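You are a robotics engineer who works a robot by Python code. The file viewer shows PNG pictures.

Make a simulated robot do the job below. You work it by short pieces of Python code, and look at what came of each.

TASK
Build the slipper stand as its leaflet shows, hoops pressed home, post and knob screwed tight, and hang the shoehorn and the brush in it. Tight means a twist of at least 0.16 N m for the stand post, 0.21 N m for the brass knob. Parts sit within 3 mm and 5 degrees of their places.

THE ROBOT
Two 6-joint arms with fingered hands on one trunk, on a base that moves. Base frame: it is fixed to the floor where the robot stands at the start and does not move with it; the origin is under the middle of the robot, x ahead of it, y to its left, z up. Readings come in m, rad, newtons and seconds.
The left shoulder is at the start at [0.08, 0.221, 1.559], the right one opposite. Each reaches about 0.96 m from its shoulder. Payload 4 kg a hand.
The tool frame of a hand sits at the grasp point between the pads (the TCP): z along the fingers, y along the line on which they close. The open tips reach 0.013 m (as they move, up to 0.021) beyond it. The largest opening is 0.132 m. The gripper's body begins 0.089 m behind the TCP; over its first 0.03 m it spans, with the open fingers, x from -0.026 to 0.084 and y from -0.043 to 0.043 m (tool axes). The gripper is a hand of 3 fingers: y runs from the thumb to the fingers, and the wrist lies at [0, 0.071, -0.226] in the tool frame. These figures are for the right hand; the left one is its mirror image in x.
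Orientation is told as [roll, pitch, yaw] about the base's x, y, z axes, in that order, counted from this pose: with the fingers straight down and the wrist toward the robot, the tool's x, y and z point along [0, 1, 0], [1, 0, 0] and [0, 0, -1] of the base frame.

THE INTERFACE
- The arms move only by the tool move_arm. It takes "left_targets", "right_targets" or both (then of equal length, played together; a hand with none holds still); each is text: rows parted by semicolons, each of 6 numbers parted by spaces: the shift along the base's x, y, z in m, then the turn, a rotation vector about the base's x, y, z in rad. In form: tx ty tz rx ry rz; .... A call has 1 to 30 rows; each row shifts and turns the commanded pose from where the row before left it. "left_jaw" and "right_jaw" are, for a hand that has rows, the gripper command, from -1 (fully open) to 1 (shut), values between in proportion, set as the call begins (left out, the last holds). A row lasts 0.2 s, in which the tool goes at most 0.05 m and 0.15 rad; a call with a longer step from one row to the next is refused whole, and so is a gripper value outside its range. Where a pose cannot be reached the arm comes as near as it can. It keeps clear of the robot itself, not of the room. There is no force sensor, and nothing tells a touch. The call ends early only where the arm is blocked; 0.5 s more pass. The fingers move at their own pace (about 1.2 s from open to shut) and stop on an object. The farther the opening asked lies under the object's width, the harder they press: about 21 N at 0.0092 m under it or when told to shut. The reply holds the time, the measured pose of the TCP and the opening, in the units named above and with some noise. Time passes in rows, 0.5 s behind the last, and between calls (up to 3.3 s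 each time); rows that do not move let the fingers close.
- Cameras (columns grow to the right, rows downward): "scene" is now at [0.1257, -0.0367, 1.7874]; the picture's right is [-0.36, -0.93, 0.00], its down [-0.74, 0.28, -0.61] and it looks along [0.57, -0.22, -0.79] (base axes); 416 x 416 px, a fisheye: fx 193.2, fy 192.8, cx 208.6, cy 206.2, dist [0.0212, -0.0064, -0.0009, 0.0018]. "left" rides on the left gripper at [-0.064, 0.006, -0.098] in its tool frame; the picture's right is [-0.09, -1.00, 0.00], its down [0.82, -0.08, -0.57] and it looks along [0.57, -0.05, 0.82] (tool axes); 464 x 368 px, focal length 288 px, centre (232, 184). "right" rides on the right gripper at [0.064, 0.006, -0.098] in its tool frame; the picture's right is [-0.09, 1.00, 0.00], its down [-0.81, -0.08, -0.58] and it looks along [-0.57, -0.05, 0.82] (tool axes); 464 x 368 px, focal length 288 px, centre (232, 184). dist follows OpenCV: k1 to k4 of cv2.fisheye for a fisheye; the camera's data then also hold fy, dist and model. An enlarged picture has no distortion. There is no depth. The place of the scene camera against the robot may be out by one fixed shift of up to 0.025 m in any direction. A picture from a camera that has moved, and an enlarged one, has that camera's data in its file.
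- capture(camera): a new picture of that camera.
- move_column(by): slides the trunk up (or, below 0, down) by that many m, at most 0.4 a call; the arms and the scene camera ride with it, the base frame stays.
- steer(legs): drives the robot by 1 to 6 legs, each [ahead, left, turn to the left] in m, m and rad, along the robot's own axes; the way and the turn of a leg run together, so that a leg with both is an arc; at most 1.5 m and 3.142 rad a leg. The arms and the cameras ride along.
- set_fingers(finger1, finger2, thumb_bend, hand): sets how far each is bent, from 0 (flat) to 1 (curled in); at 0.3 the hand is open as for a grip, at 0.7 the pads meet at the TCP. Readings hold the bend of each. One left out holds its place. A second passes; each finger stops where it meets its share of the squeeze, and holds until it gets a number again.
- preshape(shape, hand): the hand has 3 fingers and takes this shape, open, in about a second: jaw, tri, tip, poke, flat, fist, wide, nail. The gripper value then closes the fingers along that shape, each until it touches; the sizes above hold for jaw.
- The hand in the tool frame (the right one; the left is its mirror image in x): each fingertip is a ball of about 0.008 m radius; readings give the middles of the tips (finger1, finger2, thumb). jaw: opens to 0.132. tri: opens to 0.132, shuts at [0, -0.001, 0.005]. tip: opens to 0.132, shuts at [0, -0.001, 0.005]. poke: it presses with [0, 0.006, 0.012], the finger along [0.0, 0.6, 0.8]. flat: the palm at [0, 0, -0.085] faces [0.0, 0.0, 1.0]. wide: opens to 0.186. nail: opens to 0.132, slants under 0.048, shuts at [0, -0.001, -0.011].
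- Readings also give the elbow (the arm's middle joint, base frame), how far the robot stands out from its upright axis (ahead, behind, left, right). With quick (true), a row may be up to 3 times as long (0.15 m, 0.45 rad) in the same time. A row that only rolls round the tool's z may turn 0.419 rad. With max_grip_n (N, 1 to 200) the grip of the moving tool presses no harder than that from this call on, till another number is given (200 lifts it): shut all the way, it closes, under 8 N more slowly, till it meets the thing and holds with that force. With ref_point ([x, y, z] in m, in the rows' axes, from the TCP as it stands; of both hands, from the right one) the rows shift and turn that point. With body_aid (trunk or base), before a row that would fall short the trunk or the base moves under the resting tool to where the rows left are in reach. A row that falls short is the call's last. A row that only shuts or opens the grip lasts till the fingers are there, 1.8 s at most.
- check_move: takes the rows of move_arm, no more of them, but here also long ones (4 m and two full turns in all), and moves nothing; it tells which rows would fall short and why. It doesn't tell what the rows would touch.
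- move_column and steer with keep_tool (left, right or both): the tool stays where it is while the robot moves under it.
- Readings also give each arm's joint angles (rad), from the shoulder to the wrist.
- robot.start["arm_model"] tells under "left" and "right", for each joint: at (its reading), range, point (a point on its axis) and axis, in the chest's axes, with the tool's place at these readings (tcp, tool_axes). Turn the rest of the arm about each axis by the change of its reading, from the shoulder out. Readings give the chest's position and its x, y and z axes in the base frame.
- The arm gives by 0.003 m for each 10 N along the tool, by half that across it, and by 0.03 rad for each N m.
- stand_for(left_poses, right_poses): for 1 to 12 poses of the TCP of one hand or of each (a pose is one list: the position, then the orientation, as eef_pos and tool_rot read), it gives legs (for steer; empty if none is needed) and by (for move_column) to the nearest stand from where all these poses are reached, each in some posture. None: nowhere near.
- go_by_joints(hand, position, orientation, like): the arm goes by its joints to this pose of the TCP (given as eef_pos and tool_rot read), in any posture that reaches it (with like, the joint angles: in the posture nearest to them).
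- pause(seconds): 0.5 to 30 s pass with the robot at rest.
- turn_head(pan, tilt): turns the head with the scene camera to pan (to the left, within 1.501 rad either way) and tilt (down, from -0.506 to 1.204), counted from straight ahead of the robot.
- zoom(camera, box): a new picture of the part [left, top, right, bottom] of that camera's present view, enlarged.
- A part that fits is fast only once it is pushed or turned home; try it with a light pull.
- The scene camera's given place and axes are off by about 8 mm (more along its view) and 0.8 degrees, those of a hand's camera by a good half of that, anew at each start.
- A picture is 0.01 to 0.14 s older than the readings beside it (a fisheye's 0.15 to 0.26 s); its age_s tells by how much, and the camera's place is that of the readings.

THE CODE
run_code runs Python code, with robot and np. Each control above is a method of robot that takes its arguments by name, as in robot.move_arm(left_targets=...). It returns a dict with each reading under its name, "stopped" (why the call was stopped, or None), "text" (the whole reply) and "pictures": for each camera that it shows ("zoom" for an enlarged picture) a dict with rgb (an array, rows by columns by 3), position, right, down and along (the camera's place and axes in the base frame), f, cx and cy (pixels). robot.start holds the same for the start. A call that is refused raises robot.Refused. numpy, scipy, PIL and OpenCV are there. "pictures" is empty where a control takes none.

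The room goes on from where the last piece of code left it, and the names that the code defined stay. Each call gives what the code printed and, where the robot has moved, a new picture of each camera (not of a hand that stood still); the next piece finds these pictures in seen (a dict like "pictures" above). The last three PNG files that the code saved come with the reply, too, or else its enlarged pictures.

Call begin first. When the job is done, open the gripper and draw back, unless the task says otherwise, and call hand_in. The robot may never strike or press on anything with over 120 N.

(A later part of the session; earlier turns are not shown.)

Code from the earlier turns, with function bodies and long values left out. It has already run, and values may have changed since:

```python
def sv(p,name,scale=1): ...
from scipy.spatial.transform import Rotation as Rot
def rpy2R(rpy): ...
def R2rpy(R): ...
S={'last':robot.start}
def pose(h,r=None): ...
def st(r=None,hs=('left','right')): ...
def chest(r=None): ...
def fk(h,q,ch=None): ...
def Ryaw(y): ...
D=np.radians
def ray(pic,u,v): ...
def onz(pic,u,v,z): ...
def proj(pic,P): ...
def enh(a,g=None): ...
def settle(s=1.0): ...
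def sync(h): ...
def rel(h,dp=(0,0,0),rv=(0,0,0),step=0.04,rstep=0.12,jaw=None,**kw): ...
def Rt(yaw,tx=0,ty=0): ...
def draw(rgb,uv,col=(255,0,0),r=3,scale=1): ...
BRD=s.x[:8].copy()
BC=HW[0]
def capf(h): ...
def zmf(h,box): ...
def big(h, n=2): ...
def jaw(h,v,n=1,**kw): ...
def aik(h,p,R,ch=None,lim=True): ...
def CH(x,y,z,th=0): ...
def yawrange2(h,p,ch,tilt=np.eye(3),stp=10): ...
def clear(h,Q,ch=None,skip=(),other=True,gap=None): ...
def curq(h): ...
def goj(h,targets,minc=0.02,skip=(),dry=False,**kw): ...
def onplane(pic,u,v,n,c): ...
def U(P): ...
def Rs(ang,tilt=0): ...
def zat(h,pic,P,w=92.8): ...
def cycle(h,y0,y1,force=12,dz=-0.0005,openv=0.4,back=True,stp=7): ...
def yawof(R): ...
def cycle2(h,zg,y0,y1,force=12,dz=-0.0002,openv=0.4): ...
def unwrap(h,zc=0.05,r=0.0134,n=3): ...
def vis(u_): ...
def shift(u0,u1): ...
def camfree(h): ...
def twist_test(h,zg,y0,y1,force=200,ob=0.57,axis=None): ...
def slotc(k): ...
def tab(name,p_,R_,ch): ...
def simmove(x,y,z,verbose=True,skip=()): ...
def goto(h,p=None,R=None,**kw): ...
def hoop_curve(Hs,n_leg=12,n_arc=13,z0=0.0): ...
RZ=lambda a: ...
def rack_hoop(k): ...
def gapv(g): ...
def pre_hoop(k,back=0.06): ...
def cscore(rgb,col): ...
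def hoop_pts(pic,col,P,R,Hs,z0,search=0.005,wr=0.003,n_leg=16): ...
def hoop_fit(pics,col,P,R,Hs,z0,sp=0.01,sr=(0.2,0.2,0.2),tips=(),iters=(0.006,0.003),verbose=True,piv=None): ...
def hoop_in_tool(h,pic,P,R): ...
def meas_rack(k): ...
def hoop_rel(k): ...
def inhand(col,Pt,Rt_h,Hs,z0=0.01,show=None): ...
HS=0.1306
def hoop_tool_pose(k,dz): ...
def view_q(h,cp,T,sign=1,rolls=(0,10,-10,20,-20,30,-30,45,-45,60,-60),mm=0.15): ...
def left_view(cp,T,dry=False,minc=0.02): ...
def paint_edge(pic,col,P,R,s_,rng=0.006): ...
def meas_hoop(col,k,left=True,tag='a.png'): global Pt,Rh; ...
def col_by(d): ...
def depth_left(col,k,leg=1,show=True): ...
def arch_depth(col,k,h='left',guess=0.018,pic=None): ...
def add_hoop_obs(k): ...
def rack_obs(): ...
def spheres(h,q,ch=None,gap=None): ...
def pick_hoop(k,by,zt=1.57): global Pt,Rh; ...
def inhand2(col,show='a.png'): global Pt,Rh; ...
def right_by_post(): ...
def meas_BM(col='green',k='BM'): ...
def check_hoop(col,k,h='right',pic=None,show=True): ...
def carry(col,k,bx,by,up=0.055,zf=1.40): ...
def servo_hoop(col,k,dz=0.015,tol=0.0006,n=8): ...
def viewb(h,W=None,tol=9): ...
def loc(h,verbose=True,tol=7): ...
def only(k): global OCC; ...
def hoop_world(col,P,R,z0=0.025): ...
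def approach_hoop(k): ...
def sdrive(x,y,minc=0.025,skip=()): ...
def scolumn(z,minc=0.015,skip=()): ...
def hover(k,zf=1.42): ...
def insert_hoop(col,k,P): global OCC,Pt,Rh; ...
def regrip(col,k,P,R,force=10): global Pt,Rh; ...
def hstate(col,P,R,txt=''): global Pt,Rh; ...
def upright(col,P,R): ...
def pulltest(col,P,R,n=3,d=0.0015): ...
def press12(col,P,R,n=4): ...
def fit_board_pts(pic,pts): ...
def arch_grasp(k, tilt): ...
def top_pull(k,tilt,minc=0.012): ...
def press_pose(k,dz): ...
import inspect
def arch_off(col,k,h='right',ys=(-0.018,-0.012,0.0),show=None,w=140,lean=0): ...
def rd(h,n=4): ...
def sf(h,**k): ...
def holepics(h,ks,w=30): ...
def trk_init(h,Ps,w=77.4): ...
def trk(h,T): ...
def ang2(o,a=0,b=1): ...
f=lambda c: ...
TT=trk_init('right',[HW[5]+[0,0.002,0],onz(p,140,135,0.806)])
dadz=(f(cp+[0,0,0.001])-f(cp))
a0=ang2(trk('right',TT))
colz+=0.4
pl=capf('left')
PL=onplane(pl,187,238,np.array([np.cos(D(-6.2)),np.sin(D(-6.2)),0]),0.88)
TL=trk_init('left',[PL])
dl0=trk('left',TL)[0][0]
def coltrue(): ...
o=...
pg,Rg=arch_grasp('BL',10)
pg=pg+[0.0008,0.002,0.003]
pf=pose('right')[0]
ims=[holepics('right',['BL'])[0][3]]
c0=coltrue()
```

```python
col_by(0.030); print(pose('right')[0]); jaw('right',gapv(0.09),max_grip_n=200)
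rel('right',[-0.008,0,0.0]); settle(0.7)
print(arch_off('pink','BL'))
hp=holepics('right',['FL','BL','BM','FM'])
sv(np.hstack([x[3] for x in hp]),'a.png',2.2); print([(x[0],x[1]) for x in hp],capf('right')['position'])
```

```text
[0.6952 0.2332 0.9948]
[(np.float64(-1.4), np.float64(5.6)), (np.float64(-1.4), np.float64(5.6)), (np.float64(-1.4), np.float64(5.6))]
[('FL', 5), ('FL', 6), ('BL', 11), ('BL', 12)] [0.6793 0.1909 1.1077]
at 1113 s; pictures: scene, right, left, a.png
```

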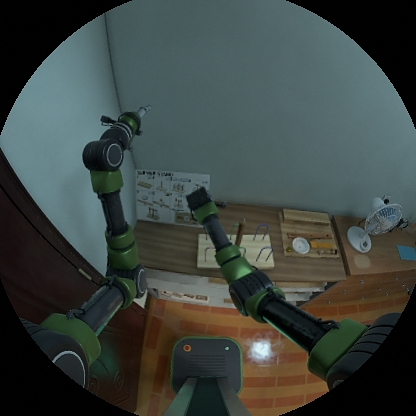

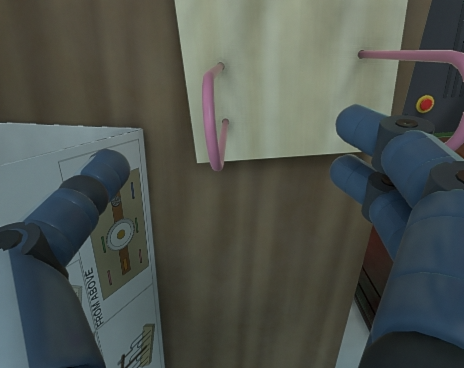

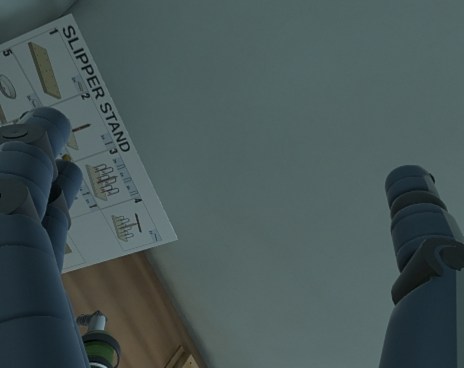

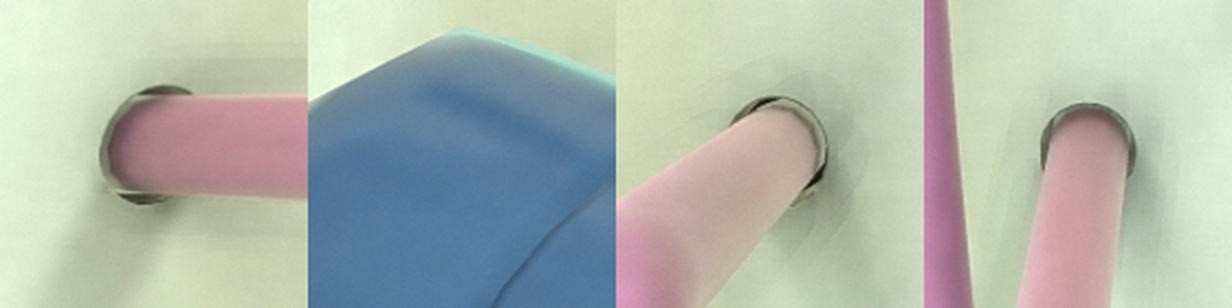

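```python
print(scolumn(1.582,skip=('hoopBL',))); st()
p,R=pose('right'); print([np.round(q,2) for q in aik('right',p+[-0.03,0,0.05],R)])
print(goj('right',[(p+[-0.03,0,0.05],R)]))
print(sdrive(0.003,0.0)); st()
hp=holepics('right',['FM','BM','FL','BL'])
print([(x[0],x[1]) for x in hp],capf('right')['position'])
A=[x[3] for x in hp]; A+=[np.zeros_like(A[0])]*(8-len(A)); sv(np.vstack([np.hstack(A[:4]),np.hstack(A[4:])]),'a.png',2.5)
```

```text
sim {'r:leaf': 0.037, 'r:hoopFL': 0.058, 'r:post': 0.066, 'r:hoopFM': 0.106}
True
left [0.734, 0.4807, 1.5451] [-0.834, 0.855, 2.323] gap 0.1317 q [0.054, 0.595, 0.0, 2.133, 0.305, -1.023, 2.503]
right [0.6878, 0.2339, 1.1046] [0.172, 0.002, -3.142] gap 0.0892 q [-0.447, 0.599, 0.0, 1.178, 2.7, 1.203, 0.424]
t 1115.5 stopped None base [0.0027, 0.239, 0.003] chest [0.0104, 0.2395, 1.5836]
[array([-0.47,  0.55,  0.  ,  1.4 , -0.43, -1.37, -2.78]), array([-0.47,  0.55,  0.  ,  1.4 ,  2.71,  1.37,  0.36])]
right 3 rows {'leaf': 0.063, 'post': 0.104, 'hoopBL': 0.145, 'hoopFL': 0.147} [-0.47  0.55  1.4   2.71  1.37  0.36]
True
sim {'r:post': 0.047, 'r:leaf': 0.095, 'l:lwall': 0.16, 'r:hoopFL': 0.169}
True
left [0.7363, 0.2287, 1.5455] [-0.837, 0.856, 2.312] gap 0.1317 q [0.054, 0.597, 0.0, 2.133, 0.305, -1.023, 2.503]
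right [0.6545, -0.0188, 1.1548] [0.173, 0.001, 3.132] gap 0.0896 q [-0.471, 0.541, 0.0, 1.424, 2.71, 1.382, 0.363]
t 1120.4 stopped None base [0.004, -0.0098, -0.007] chest [0.0085, -0.0077, 1.5841]
[('FM', 3), ('FM', 4), ('BM', 9), ('BM', 10), ('FL', 5), ('FL', 6), ('BL', 11), ('BL', 12)] [ 0.6476 -0.0615  1.2686]
at 1120 s; pictures: scene, right, left, a.png
```

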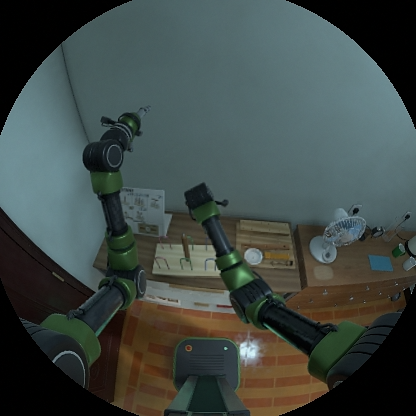

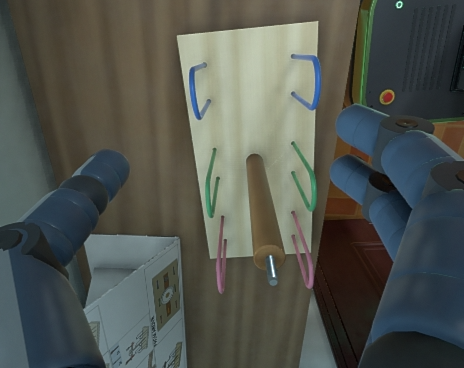

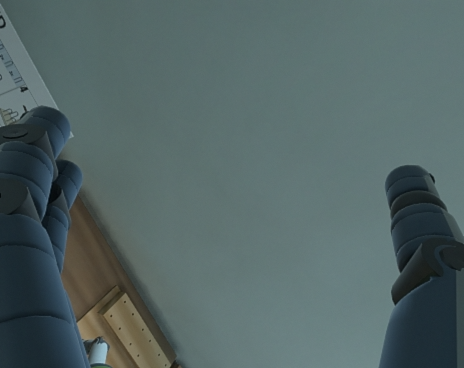

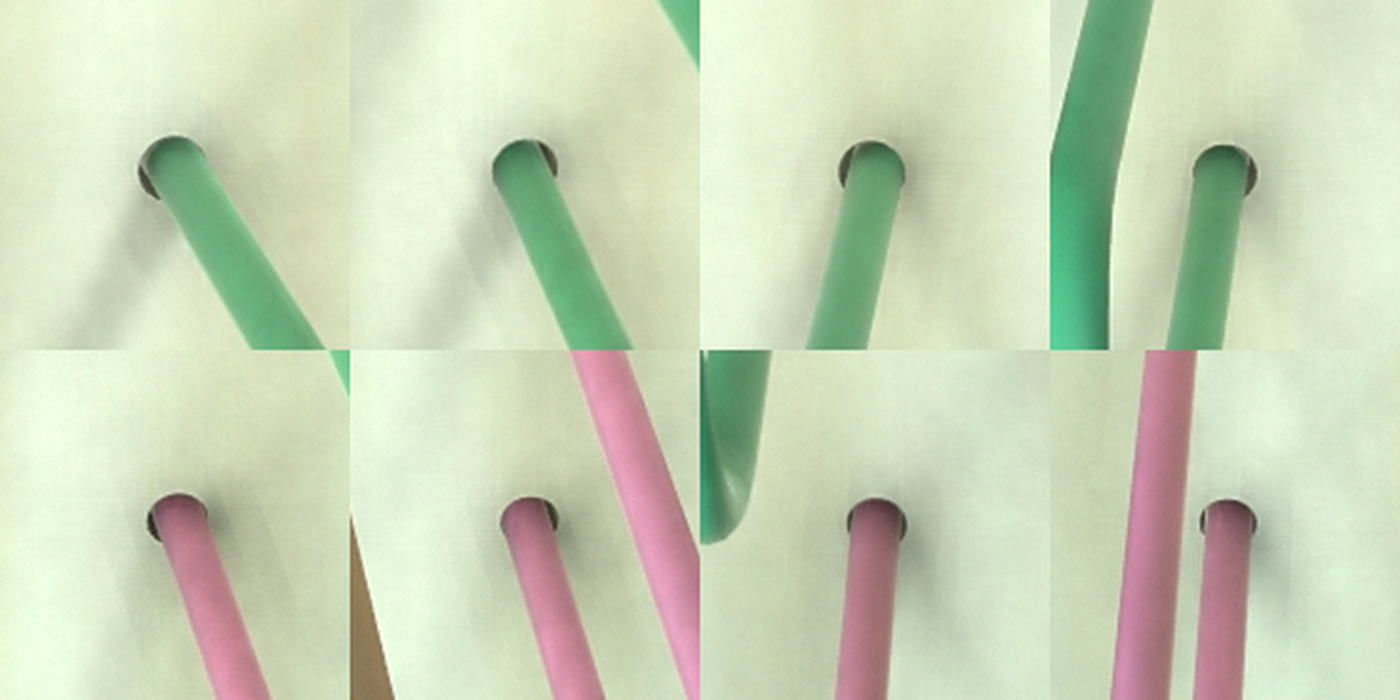

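```python
COL={'R':'blue','M':'green','L':'pink'}
def leans(h='right',shift=np.zeros(3),ks=('FR','BR','FM','BM','FL','BL'),show=None):
    pic=capf(h); ims=[]; out={}
    for k in ks:
        P0=slotc(k)+shift+[0,0,-0.017]; c=P0+[0,0,0.095]
        d=(c-pic['position'])@pic['along']; z=zat(h,pic,c,float(np.clip(0.16/d*287.5,78,464)))
        try:
            P,R,data=hoop_fit([z],COL[k[1]],P0,RZ(BRD[3]),HS,0.022,sp=np.array([0.01,0.01,0.0003]),sr=(0.003,0.1,0.02),piv=np.array([0,0,0.017]),iters=(0.011,0.005,0.003),verbose=False)
        except Exception as e: print(k,'fail',e); continue
        out[k]=(P+R@[0,0,0.017],R)
        print(k,'n',len(data),'tilt',np.round(np.degrees(Rot.from_matrix(RZ(BRD[3]).T@R).as_rotvec()),2),'off',np.round((P+R@[0,0,0.017]-slotc(k))*1000,1))
        ims.append(draw(enh(z['rgb']),proj(z,P+hoop_curve(HS,z0=0.017)@R.T),r=1))
    if show and len(ims)==6: sv(np.vstack([np.hstack(ims[0::2]),np.hstack(ims[1::2])]),show,1)
    return out
L0=leans(show='a.png'); B0=big('right',3)
hp0=holepics('right',['FR','BR','FM','BM','FL','BL'])
A=[x[3] for x in hp0[:4]]; sv(np.hstack(A),'b.png',2.5)
ch=chest()
for t in (30,45,55):
    R=Rs(0,t); print(t,[np.round(q,2) for q in aik('left',[0.52,0.1,0.826],R)],[np.round(q,2) for q in aik('left',[0.52,0.1,0.826],R@Rot.from_rotvec([0,0,np.pi]).as_matrix())])
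```

```text
FR n 44 tilt [-0.07  0.06 -0.85] off [ 0.1  1.3 -0. ]
BR n 42 tilt [-0.03  0.12  0.84] off [-0.2  1.6  0.1]
FM n 42 tilt [ 0.03  0.07 -1.05] off [-0.4  1.5  0. ]
BM n 40 tilt [-0.02  0.11 -1.02] off [-0.5  1.5  0. ]
FL n 38 tilt [ 0.    0.12 -0.9 ] off [-0.6  1.2  0. ]
BL fail too many indices for array: array is 1-dimensional, but 2 were indexed
30 [array([-0.65,  0.19,  0.  ,  0.52, -1.41, -1.18,  0.44]), array([-0.65,  0.19,  0.  ,  0.52,  1.73,  1.18, -2.7 ])] [array([-0.17, -0.02,  0.  ,  0.81,  2.06, -0.62, -0.48]), array([-0.17, -0.02,  0.  ,  0.81, -1.08,  0.62,  2.67])]
45 [array([-0.58,  0.1 ,  0.  ,  0.86, -1.14, -1.17, -0.08])] [array([-0.15, -0.06,  0.  ,  1.04,  1.39, -0.59,  0.34]), array([-0.15, -0.06,  0.  ,  1.04, -1.75,  0.59, -2.8 ])]
55 [array([-0.54,  0.11,  0.  ,  0.93, -0.98, -1.21, -0.35]), array([-0.54,  0.11,  0.  ,  0.93,  2.16,  1.21,  2.8 ])] [array([-0.13, -0.03,  0.  ,  1.1 ,  1.09, -0.71,  0.74]), array([-0.13, -0.03,  0.  ,  1.1 , -2.05,  0.71, -2.4 ])]
at 1120 s; pictures: b.png
```

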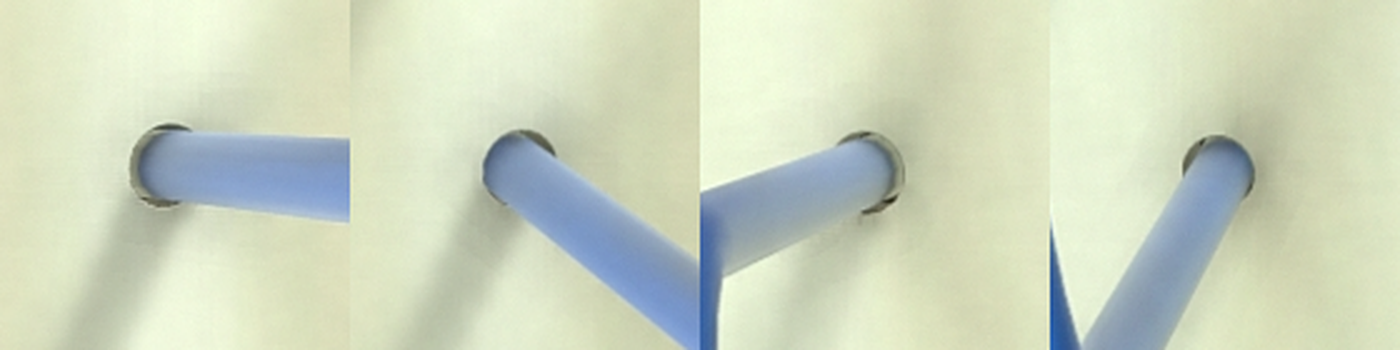

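```python
for cz in (1.58,1.52):
    for yaw in (170,180,190,200):
        print(cz,yaw,[np.round(q,2) for q in aik('left',[0.43,0.10,0.823],Rt(yaw),CH(0.004,-0.01,cz))])
    print(cz,0,[np.round(q,2) for q in aik('left',[0.43,0.10,0.823],Rt(0),CH(0.004,-0.01,cz))])
    print(yawrange2('left',np.array([0.43,0.10,0.823]),CH(0.004,-0.01,cz)))
print(S['last']['stands out'])
p=capf('right'); print(onz(p,318,21,0.831),onz(p,177,36,0.831),onz(p,211,259,0.831))
```

```text
1.58 170 [array([-0.35, -0.14,  0.  ,  1.35, -0.22, -0.53, -2.82])]
1.58 180 [array([-0.39, -0.13,  0.  ,  1.34, -0.44, -0.6 , -2.46]), array([-0.39, -0.13,  0.  ,  1.34,  2.7 ,  0.6 ,  0.68])]
1.58 190 [array([-0.42, -0.11,  0.  ,  1.33, -0.6 , -0.7 , -2.18]), array([-0.42, -0.11,  0.  ,  1.33,  2.55,  0.7 ,  0.96])]
1.58 200 [array([-0.45, -0.09,  0.  ,  1.3 , -0.69, -0.82, -1.96]), array([-0.45, -0.09,  0.  ,  1.3 ,  2.45,  0.82,  1.18])]
1.58 0 [array([-0.26,  0.28,  0.  ,  0.85,  0.17, -1.8 ,  0.24])]
++++++++++++++++.------------------+
1.52 170 [array([-0.35, -0.2 ,  0.  ,  1.59, -0.17, -0.71, -2.88])]
1.52 180 [array([-0.39, -0.19,  0.  ,  1.59, -0.36, -0.77, -2.58]), array([-0.39, -0.19,  0.  ,  1.59,  2.79,  0.77,  0.56])]
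1.52 190 [array([-0.42, -0.18,  0.  ,  1.57, -0.5 , -0.86, -2.32]), array([-0.42, -0.18,  0.  ,  1.57,  2.64,  0.86,  0.82])]
1.52 200 [array([-0.45, -0.15,  0.  ,  1.55, -0.6 , -0.97, -2.1 ]), array([-0.45, -0.15,  0.  ,  1.55,  2.54,  0.97,  1.04])]
1.52 0 []
...+++++++++++++.--------------.....
[0.778, 0.29, 0.309, 0.317]
[ 0.5379 -0.0886  0.831 ] [ 0.7272 -0.0882  0.831 ] [0.7271 0.2919 0.831 ]
at 1120 s; pictures: none, as the robot has not moved
```

```python
R0=Rt(0); qa=aik('left',[0.39,0.10,0.95],R0); qb=aik('left',[0.407,0.10,0.823],R0); qc=aik('left',[0.469,0.10,0.823],R0); print(qa,qb,qc)
print(clear('left',qb[:1]),clear('left',qc[:1]))
R1=Rt(180); qa1=[q for q in aik('left',[0.39,0.10,0.97],R1) if q[5]<0]; qb1=[q for q in aik('left',[0.407,0.10,0.823],R1) if q[5]<0]; qc1=[q for q in aik('left',[0.469,0.10,0.823],R1) if q[5]<0]
print(qa1,clear('left',qb1),clear('left',qc1))
if qa: goj('left',[qa[0],qb[0]],dry=True)
goj('left',[qa1[0],qb1[0]],dry=True)
```

```text
[] [array([-0.2746,  0.2022,  0.    ,  0.9431,  0.1842, -1.8197,  0.2648])] [array([-0.2378,  0.4607,  0.    ,  0.5404,  0.1563, -1.683 ,  0.2076])]
{'table': 0.009, 'board': 0.052, 'hoopFM': 0.056, 'post': 0.082} {'board': -0.009, 'table': 0.009, 'hoopFM': 0.014, 'post': 0.02}
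[array([-0.4456, -0.3241,  0.    ,  1.9445, -0.3415, -1.0015, -2.5966])] {'table': 0.009, 'board': 0.052, 'hoopFM': 0.076, 'hoopFR': 0.117} {'board': -0.009, 'table': 0.009, 'hoopFM': 0.014, 'post': 0.067}
left 63 rows {'arm': -0.05, 'table': 0.009, 'post': 0.035, 'hoopFM': 0.052} [-0.42 -0.18  1.38 -0.49 -0.6  -2.4 ]
at 1120 s; pictures: none, as the robot has not moved
```

```python
R0=Rt(0,0,-12); tipf=np.array([0,0.074,0.005]); print(R0[:,2])
pb=np.array([0.5392-0.008-0.05,0.10,0.819])-R0@tipf; pc=pb+[0.062,0,0]
qb=aik('left',pb,R0); qc=aik('left',pc,R0); print(pb,qb,qc); print(clear('left',qb[:1]),clear('left',qc[:1]))
qa=[q for q in aik('left',[0.38,0.22,0.97],Rt(30,0,-25)) if q[5]<0]; print(qa)
goj('left',[qa[0],qb[0]],dry=True)
```

```text
[ 0.2079  0.     -0.9781]
[0.4078 0.1    0.8085] [array([-0.3111,  0.0664,  0.    ,  1.103 ,  0.1464, -1.6366,  0.2932])] [array([-0.2652,  0.262 ,  0.    ,  0.8419,  0.1253, -1.5773,  0.243 ])]
{'table': 0.01, 'board': 0.053, 'hoopFM': 0.077, 'hoopFR': 0.11} {'board': -0.009, 'table': 0.01, 'hoopFM': 0.017, 'post': 0.068}
[array([ 0.0891, -0.4495,  0.    ,  2.0195,  0.2352, -1.5844,  0.3902])]
left 33 rows {'table': 0.01, 'board': 0.051, 'hoopFL': 0.065, 'hoopFM': 0.075} [-0.31  0.07  1.1   0.15 -1.64  0.29]
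at 1120 s; pictures: none, as the robot has not moved
```

```python
print(goj('left',[qa[0],(pb+[0,0,0.04],R0)])); settle(0.5); st()
sv(big('left',2),'a.png',1)
```

```text
left 32 rows {'table': 0.05, 'board': 0.059, 'hoopFL': 0.065, 'hoopFM': 0.076} [-0.31  0.01  1.3   0.15 -1.77  0.31]
True
left [0.4065, 0.0963, 0.8494] [0.005, -0.211, -0.002] gap 0.1317 q [-0.325, 0.003, 0.0, 1.311, 0.152, -1.775, 0.328]
right [0.6554, -0.0192, 1.1536] [0.173, -0.001, 3.132] gap 0.0896 q [-0.471, 0.543, 0.0, 1.417, 2.71, 1.381, 0.363]
t 1129.0 stopped None base [0.004, -0.0098, -0.007] chest [0.0082, -0.007, 1.5846]
at 1129 s; pictures: scene, left, a.png
```

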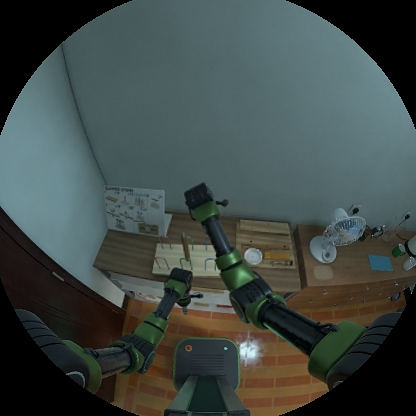

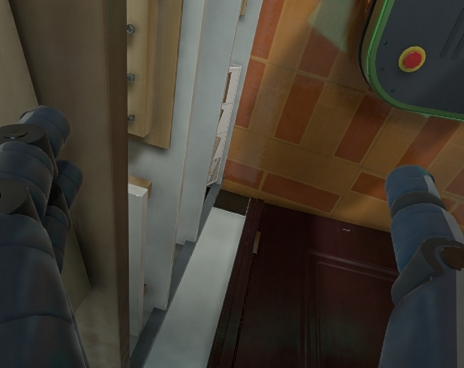

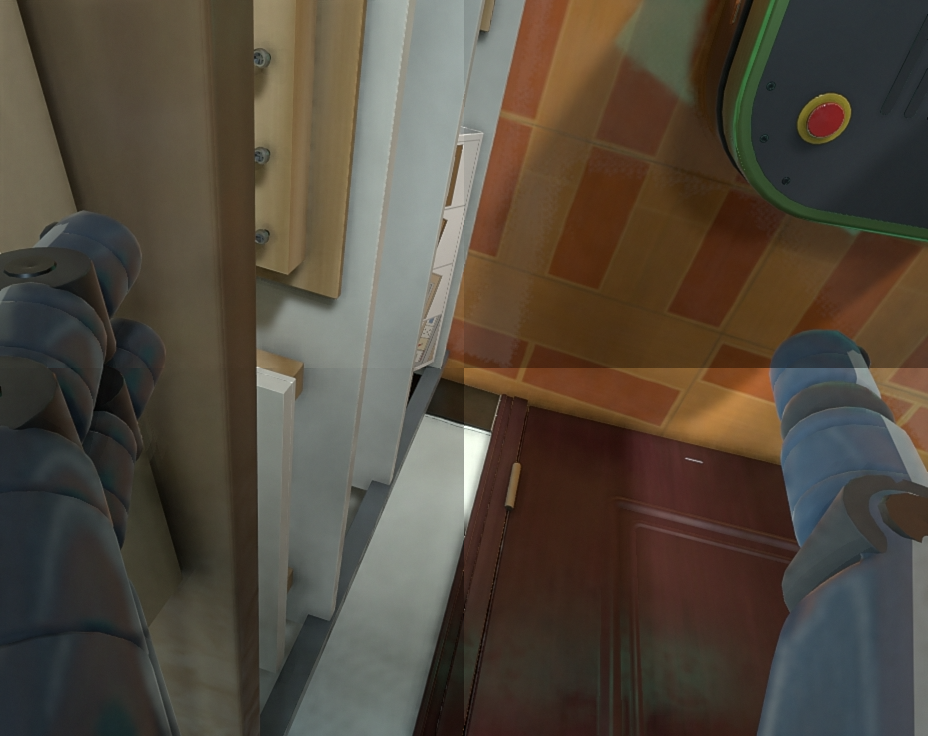

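```python
goto('left',pb,R0,step=0.02); settle(0.7); p,R=pose('left'); tp=p+R@tipf; print(p,tp)
dx=0.5392-0.008+0.012-tp[0]
rel('left',[dx,0,0],step=0.022); settle(0.7); p,R=pose('left'); print(p+R@tipf,S['last']['left_fingertips'])
rel('left',[-0.04,0,0.0],step=0.02); settle(0.7)
B1=big('right',3); sv(np.hstack([B0['rgb'][:950,500:1050],B1['rgb'][:950,500:1050]]),'a.png',1)
```

```text
[0.4099 0.1015 0.8068] [0.4834 0.1014 0.8169]
STOPPED stopped in row 3 (left hand): the arm was blocked; the commanded pose is now the measured one
[0.4926 0.1049 0.8029] [[-0.0123, 0.069, 0.0086], [0.0122, 0.0714, 0.0086], [-0.0002, -0.0739, 0.0047]]
at 1136 s; pictures: scene, left, a.png
```

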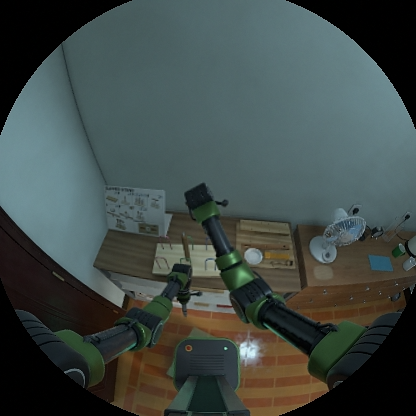

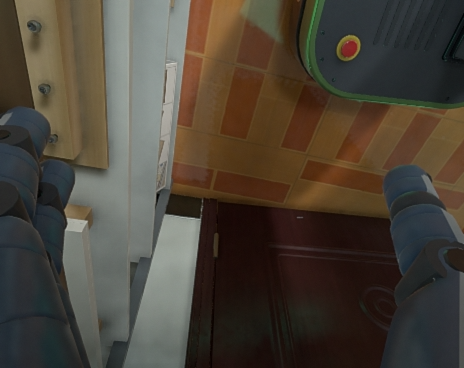

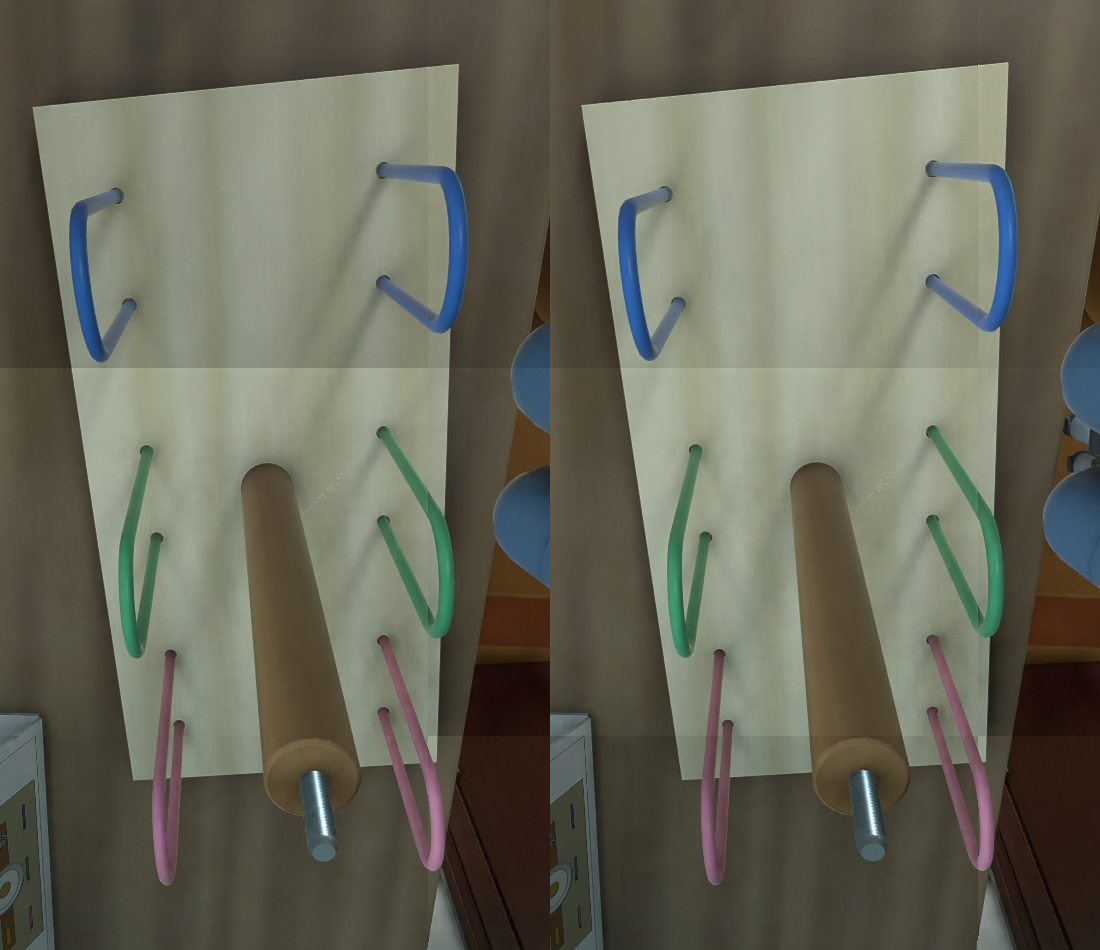

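```python
st(); p=capf('right')
for uv in [(364,5),(345,105),(325,215)]: print(onz(p,*uv,0.804))
sv(big('left',2),'a.png',1)
pl=capf('left'); print(pl['position'])
sv(zmf('right',[280,100,420,211]),'b.png',2)
```

```text
left [0.4038, 0.1018, 0.8021] [0.003, 0.011, 0.004] gap 0.1308 q [-0.272, 0.241, 0.0, 0.815, 0.182, -1.74, 0.248]
right [0.653, -0.0191, 1.1537] [0.173, 0.0, 3.135] gap 0.0896 q [-0.471, 0.541, 0.0, 1.417, 2.71, 1.379, 0.365]
t 1135.6 stopped None base [0.0015, -0.0088, -0.006] chest [0.0067, -0.0063, 1.5851]
[ 0.4683 -0.1031  0.804 ]
[0.4844 0.0302 0.804 ]
[0.5068 0.2289 0.804 ]
[0.4134 0.0388 0.8997]
at 1136 s; pictures: a.png, b.png
```

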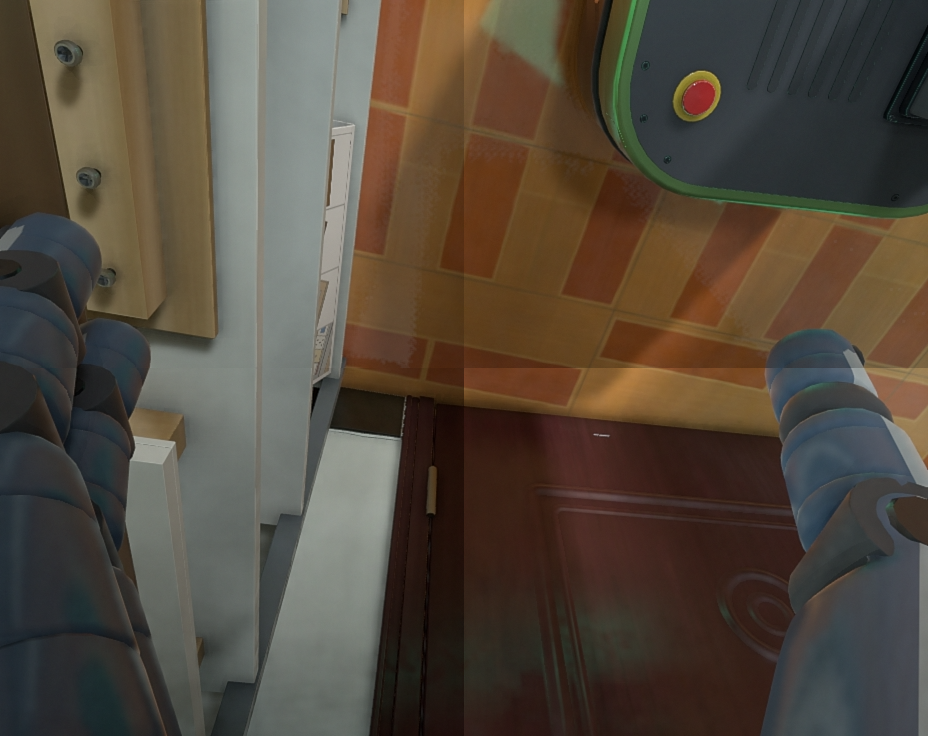

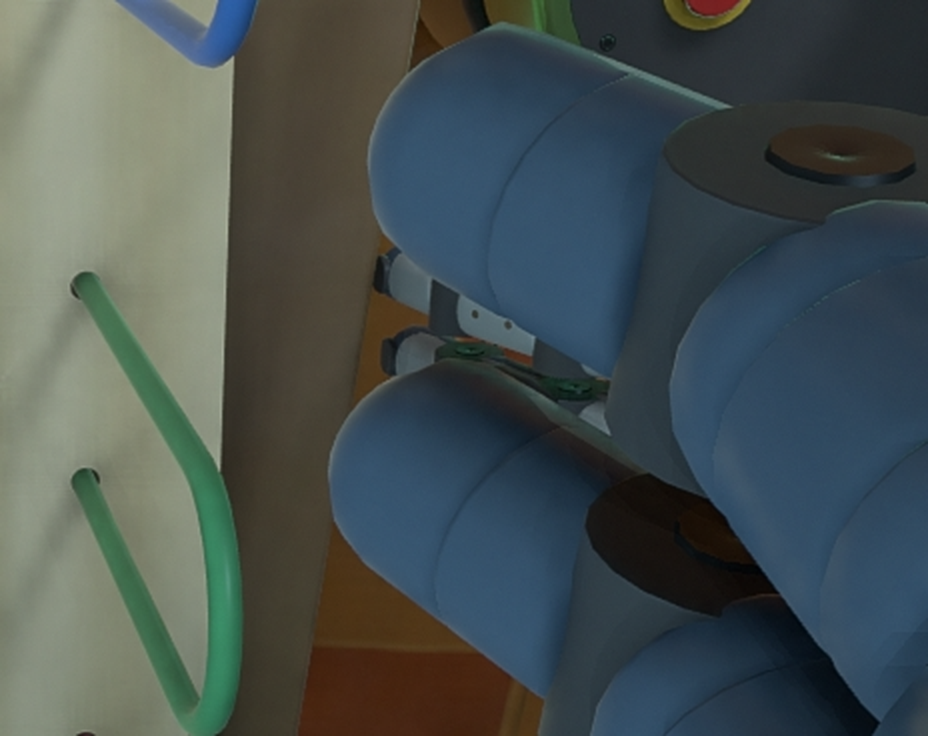

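```python
sync('left'); rel('left',[-0.025,0,0],step=0.015); goto('left',[0.39,0.10,0.845],Rt(0,0,-25),step=0.02); settle(0.7); st()
bl=big('left',2); sv(enh(bl['rgb']),'a.png',1); print(bl['position'])
```

```text
left [0.3909, 0.0997, 0.8437] [-0.001, -0.437, 0.001] gap 0.1295 q [-0.391, -0.161, 0.0, 1.454, 0.098, -1.536, 0.382]
right [0.6523, -0.0187, 1.1541] [0.173, 0.002, 3.135] gap 0.0896 q [-0.471, 0.543, 0.0, 1.415, 2.71, 1.377, 0.365]
t 1138.6 stopped None base [0.0014, -0.0088, -0.006] chest [0.0068, -0.0066, 1.5853]
[0.3577 0.0352 0.9359]
at 1139 s; pictures: scene, left, a.png
```

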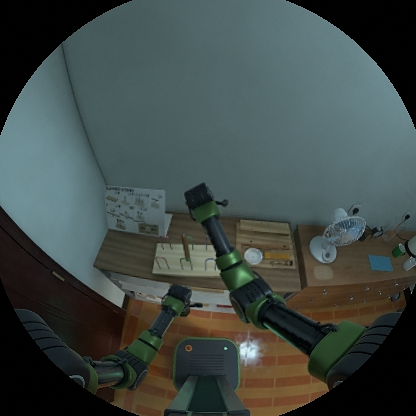

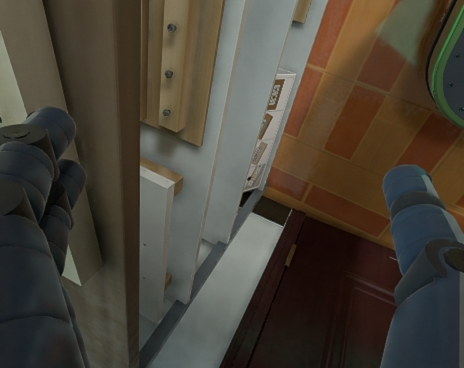

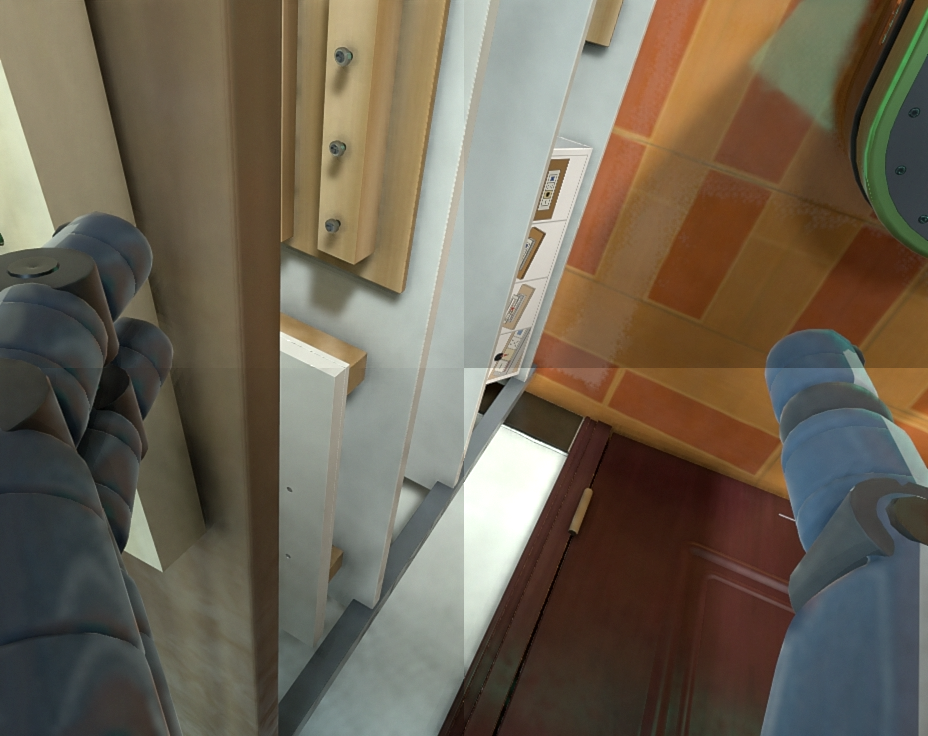

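```python
Rb=RZ(BRD[3]); n=Rb[:,0]; c=n@BC-0.095
for uv in [(162,571),(206,527),(2,62),(88,0),(128,210)]: print(uv,np.round(onplane(bl,*uv,n,c),4))
p=capf('right'); o,d1=ray(p,364,5); _,d2=ray(p,325,215); nn=np.cross(d1,d2); nn/=np.linalg.norm(nn)
for uv in [(228,20),(240,300),(256,700),(280,20),(279,600)]: print(uv,np.round(onplane(bl,*uv,nn,nn@o),4))
print(S['last']['left_fingertips'],S['last']['left_bend'])
```

```text
(162, 571) [0.5391 0.29   0.832 ]
(206, 527) [0.539  0.2878 0.8036]
(2, 62) [0.5375 0.0693 0.8314]
(88, 0) [0.5374 0.0554 0.8027]
(128, 210) [0.5379 0.117  0.8056]
(228, 20) [0.4855 0.0539 0.8029]
(240, 300) [0.4953 0.1401 0.8023]
(256, 700) [0.5337 0.4753 0.8006]
(280, 20) [0.4802 0.0535 0.7889]
(279, 600) [0.5145 0.3599 0.7852]
[[-0.012, 0.0727, 0.0053], [0.0116, 0.0729, 0.0049], [0.0, -0.0737, 0.004]] [0.31, 0.31, 0.3]
at 1139 s; pictures: none, as the robot has not moved
```

```python
print(scolumn(1.54)); 
R0=Rt(0,0,-20)
def tipw(): 
    p,R=pose('left'); return np.round(p+R@np.mean(S['last']['left_fingertips'][:2],0),4)
pb=np.array([0.497,0.10,0.845])-R0@tipf; print(aik('left',pb,R0),clear('left',aik('left',pb+[0.047,0,-0.019],R0)[:1]))
goto('left',pb,R0,step=0.01); settle(0.7); print(tipw())
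goto('left',pb+[0,0,-0.019],R0,step=0.005); settle(0.7); print(tipw())
goto('left',pb+[0.02,0,-0.019],R0,step=0.005); settle(0.7); print(tipw(),S['last']['left_tool_rot'])
sv(enh(big('left',2)['rgb']),'a.png',1)
```

```text
sim {'l:table': 0.018, 'l:board': 0.077, 'r:post': 0.081, 'l:hoopFM': 0.1}
True
[array([-0.3692, -0.1281,  0.    ,  1.4429,  0.0502, -1.4459,  0.3655])] {'board': -0.009, 'hoopFM': 0.015, 'table': 0.016, 'post': 0.068}
[0.4968 0.0994 0.8457]
[0.4552 0.1027 0.813 ]
[0.4847 0.104  0.811 ] [0.008, 0.085, 0.004]
at 1148 s; pictures: scene, right, left, a.png
```

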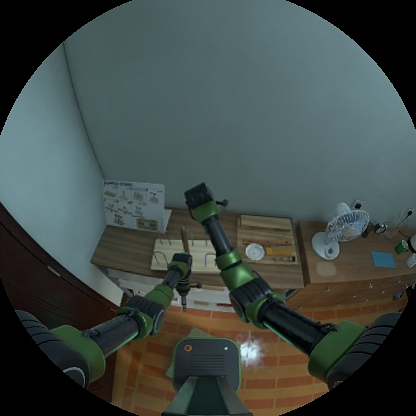

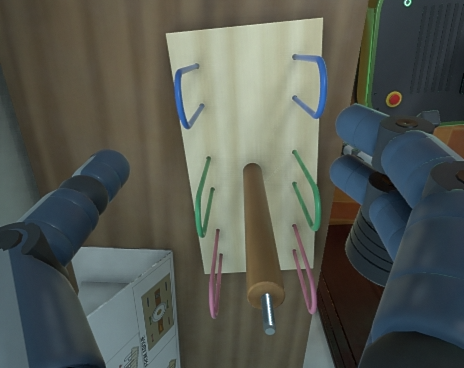

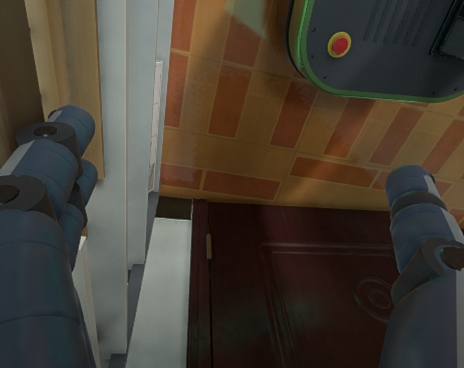

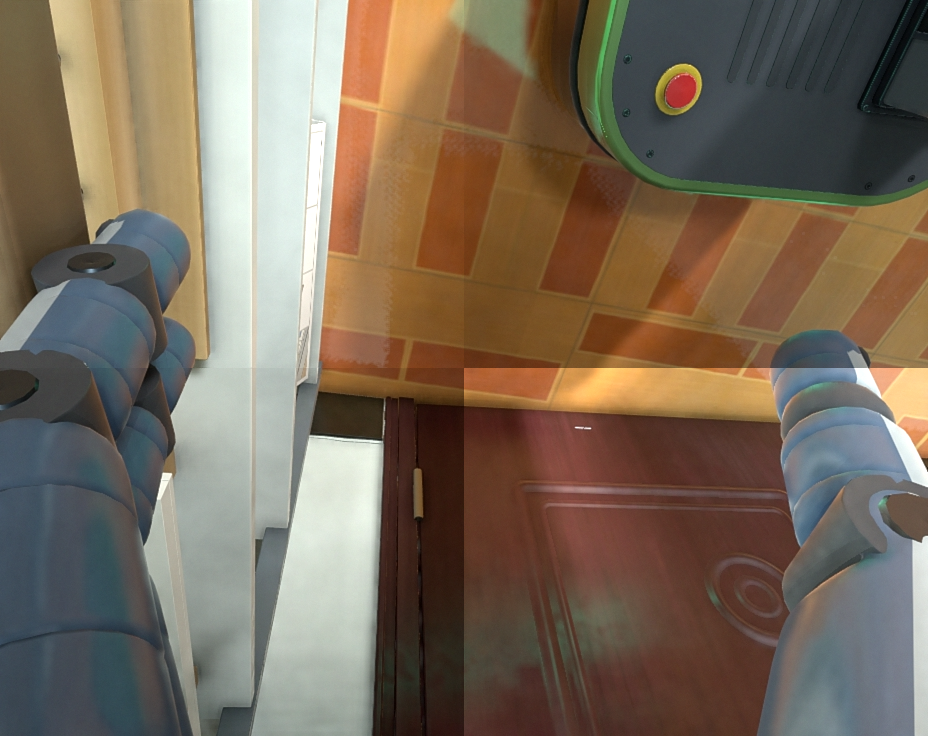

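```python
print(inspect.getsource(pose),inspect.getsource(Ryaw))
print(np.round(R0,3))
R0=np.array([[0,1,0],[1,0,0],[0,0,-1.]])
st(); print(S['last']['left_fingertips'],tipw())
sync('left'); sync('right'); rel('left',[-0.04,0,0],step=0.01); settle(0.5); st(); print(tipw())
import types
used=set()
def names(co):
    s=set(co.co_names)
    for k in co.co_consts:
        if isinstance(k,types.CodeType): s|=names(k)
    return s
G=dict(globals()); use={}
for k_,v_ in G.items():
    if isinstance(v_,types.FunctionType) and v_.__globals__ is globals():
        for n_ in names(v_.__code__):
            if n_ in G and not callable(G[n_]) and not isinstance(G[n_],types.ModuleType): use.setdefault(n_,[]).append(k_)
print({k_:v_[:5] for k_,v_ in use.items()})
```

```text
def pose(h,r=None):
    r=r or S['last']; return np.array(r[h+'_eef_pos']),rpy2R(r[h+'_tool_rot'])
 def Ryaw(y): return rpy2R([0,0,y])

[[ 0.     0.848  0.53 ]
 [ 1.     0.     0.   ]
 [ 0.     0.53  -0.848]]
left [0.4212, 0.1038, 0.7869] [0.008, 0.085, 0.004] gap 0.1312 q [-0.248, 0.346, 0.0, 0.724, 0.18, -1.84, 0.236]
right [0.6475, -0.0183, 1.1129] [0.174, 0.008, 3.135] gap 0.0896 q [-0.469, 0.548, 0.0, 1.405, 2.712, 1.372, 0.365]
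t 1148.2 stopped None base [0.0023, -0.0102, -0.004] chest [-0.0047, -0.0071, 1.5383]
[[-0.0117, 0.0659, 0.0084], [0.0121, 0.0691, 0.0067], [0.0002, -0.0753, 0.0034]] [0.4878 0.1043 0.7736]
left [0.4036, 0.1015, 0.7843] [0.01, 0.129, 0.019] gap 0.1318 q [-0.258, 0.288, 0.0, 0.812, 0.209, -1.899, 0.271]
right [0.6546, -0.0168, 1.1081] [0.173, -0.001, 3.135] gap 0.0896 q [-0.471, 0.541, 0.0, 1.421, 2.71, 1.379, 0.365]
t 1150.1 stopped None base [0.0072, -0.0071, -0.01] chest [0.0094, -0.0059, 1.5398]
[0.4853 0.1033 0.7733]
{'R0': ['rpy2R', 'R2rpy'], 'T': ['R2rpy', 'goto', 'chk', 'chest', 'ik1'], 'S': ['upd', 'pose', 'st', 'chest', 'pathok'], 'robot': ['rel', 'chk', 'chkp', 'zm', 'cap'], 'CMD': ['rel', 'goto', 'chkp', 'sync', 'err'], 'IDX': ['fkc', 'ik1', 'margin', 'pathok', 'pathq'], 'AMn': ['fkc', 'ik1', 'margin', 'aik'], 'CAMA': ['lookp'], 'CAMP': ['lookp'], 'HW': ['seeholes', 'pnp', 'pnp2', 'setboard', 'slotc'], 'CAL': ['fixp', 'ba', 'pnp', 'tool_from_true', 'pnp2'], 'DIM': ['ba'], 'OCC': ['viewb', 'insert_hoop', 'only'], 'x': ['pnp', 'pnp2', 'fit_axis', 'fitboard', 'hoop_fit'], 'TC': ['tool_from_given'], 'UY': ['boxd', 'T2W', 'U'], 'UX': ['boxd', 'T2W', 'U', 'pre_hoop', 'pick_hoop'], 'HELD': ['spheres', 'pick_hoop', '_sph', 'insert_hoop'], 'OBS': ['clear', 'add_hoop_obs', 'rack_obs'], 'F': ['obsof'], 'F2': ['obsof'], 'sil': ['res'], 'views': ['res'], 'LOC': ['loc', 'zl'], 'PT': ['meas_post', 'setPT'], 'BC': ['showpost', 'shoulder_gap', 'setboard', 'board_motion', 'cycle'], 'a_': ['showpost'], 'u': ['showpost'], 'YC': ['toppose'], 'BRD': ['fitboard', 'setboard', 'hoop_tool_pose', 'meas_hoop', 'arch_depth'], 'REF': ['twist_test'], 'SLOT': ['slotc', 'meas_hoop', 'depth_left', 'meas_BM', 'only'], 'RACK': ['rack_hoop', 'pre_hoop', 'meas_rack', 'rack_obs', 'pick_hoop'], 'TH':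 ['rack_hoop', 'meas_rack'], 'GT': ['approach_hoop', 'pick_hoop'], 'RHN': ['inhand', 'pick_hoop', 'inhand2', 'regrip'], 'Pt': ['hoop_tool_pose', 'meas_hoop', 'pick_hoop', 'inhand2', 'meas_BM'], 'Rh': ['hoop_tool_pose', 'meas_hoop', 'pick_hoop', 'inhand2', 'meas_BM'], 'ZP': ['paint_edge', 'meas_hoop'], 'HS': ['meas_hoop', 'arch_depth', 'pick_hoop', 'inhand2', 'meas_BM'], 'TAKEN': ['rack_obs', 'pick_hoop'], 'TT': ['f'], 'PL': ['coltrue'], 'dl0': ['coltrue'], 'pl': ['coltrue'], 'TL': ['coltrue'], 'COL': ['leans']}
at 1150 s; pictures: scene, right, left
```

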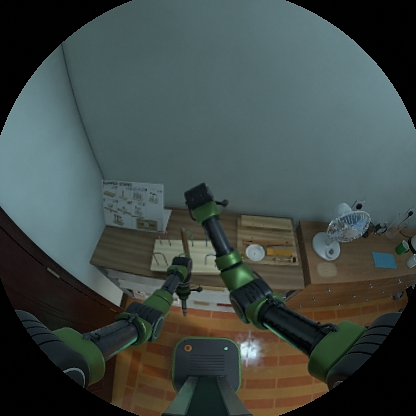

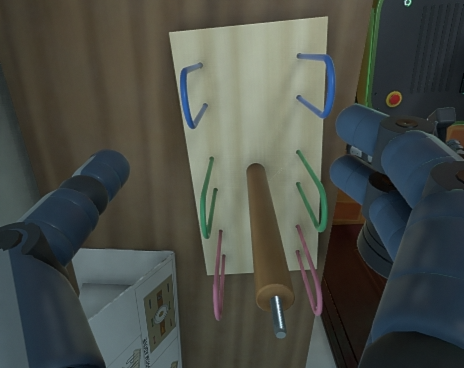

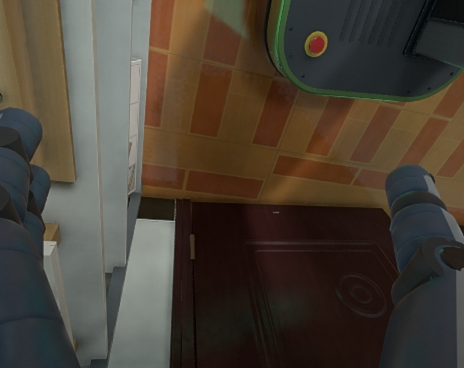

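```python
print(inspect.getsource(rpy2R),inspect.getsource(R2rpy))
def rpy2R(r,_R=np.array([[0,1,0],[1,0,0],[0,0,-1.]])): return Rot.from_euler('xyz',r).as_matrix()@_R
def R2rpy(R,_R=np.array([[0,1,0],[1,0,0],[0,0,-1.]])): return Rot.from_matrix(R@_R.T).as_euler('xyz')
print(np.round(pose('left')[1]-fk('left',curq('left'))[1],3))
sync('left'); rel('left',[-0.035,0,0],step=0.01); settle(0.5); print(tipw())
rel('left',[0,0,0.08],step=0.02); settle(0.5); st(); print(tipw())
L1=leans(ks=('FR','BR','FM','BM','FL'))
sv(enh(big('right',2)['rgb']),'a.png',1)
sv(enh(zmf('scene',[90,170,400,330])['rgb']),'b.png',2)
```

```text
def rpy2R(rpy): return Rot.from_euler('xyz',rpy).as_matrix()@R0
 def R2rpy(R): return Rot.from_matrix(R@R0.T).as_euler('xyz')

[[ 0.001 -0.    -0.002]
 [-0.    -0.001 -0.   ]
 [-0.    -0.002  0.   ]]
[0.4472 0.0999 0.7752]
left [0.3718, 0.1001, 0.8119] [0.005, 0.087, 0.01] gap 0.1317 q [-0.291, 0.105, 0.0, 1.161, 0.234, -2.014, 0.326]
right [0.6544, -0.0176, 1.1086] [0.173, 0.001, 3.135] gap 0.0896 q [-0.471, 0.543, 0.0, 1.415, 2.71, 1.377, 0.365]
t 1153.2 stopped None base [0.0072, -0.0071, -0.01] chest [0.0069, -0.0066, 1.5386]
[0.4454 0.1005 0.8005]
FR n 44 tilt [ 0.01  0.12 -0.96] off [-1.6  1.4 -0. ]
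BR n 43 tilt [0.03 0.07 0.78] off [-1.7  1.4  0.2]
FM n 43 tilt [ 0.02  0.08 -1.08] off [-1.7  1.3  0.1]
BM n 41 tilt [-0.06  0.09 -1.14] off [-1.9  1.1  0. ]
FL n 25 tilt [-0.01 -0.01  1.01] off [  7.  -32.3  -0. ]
at 1153 s; pictures: scene, left, a.png, b.png
```

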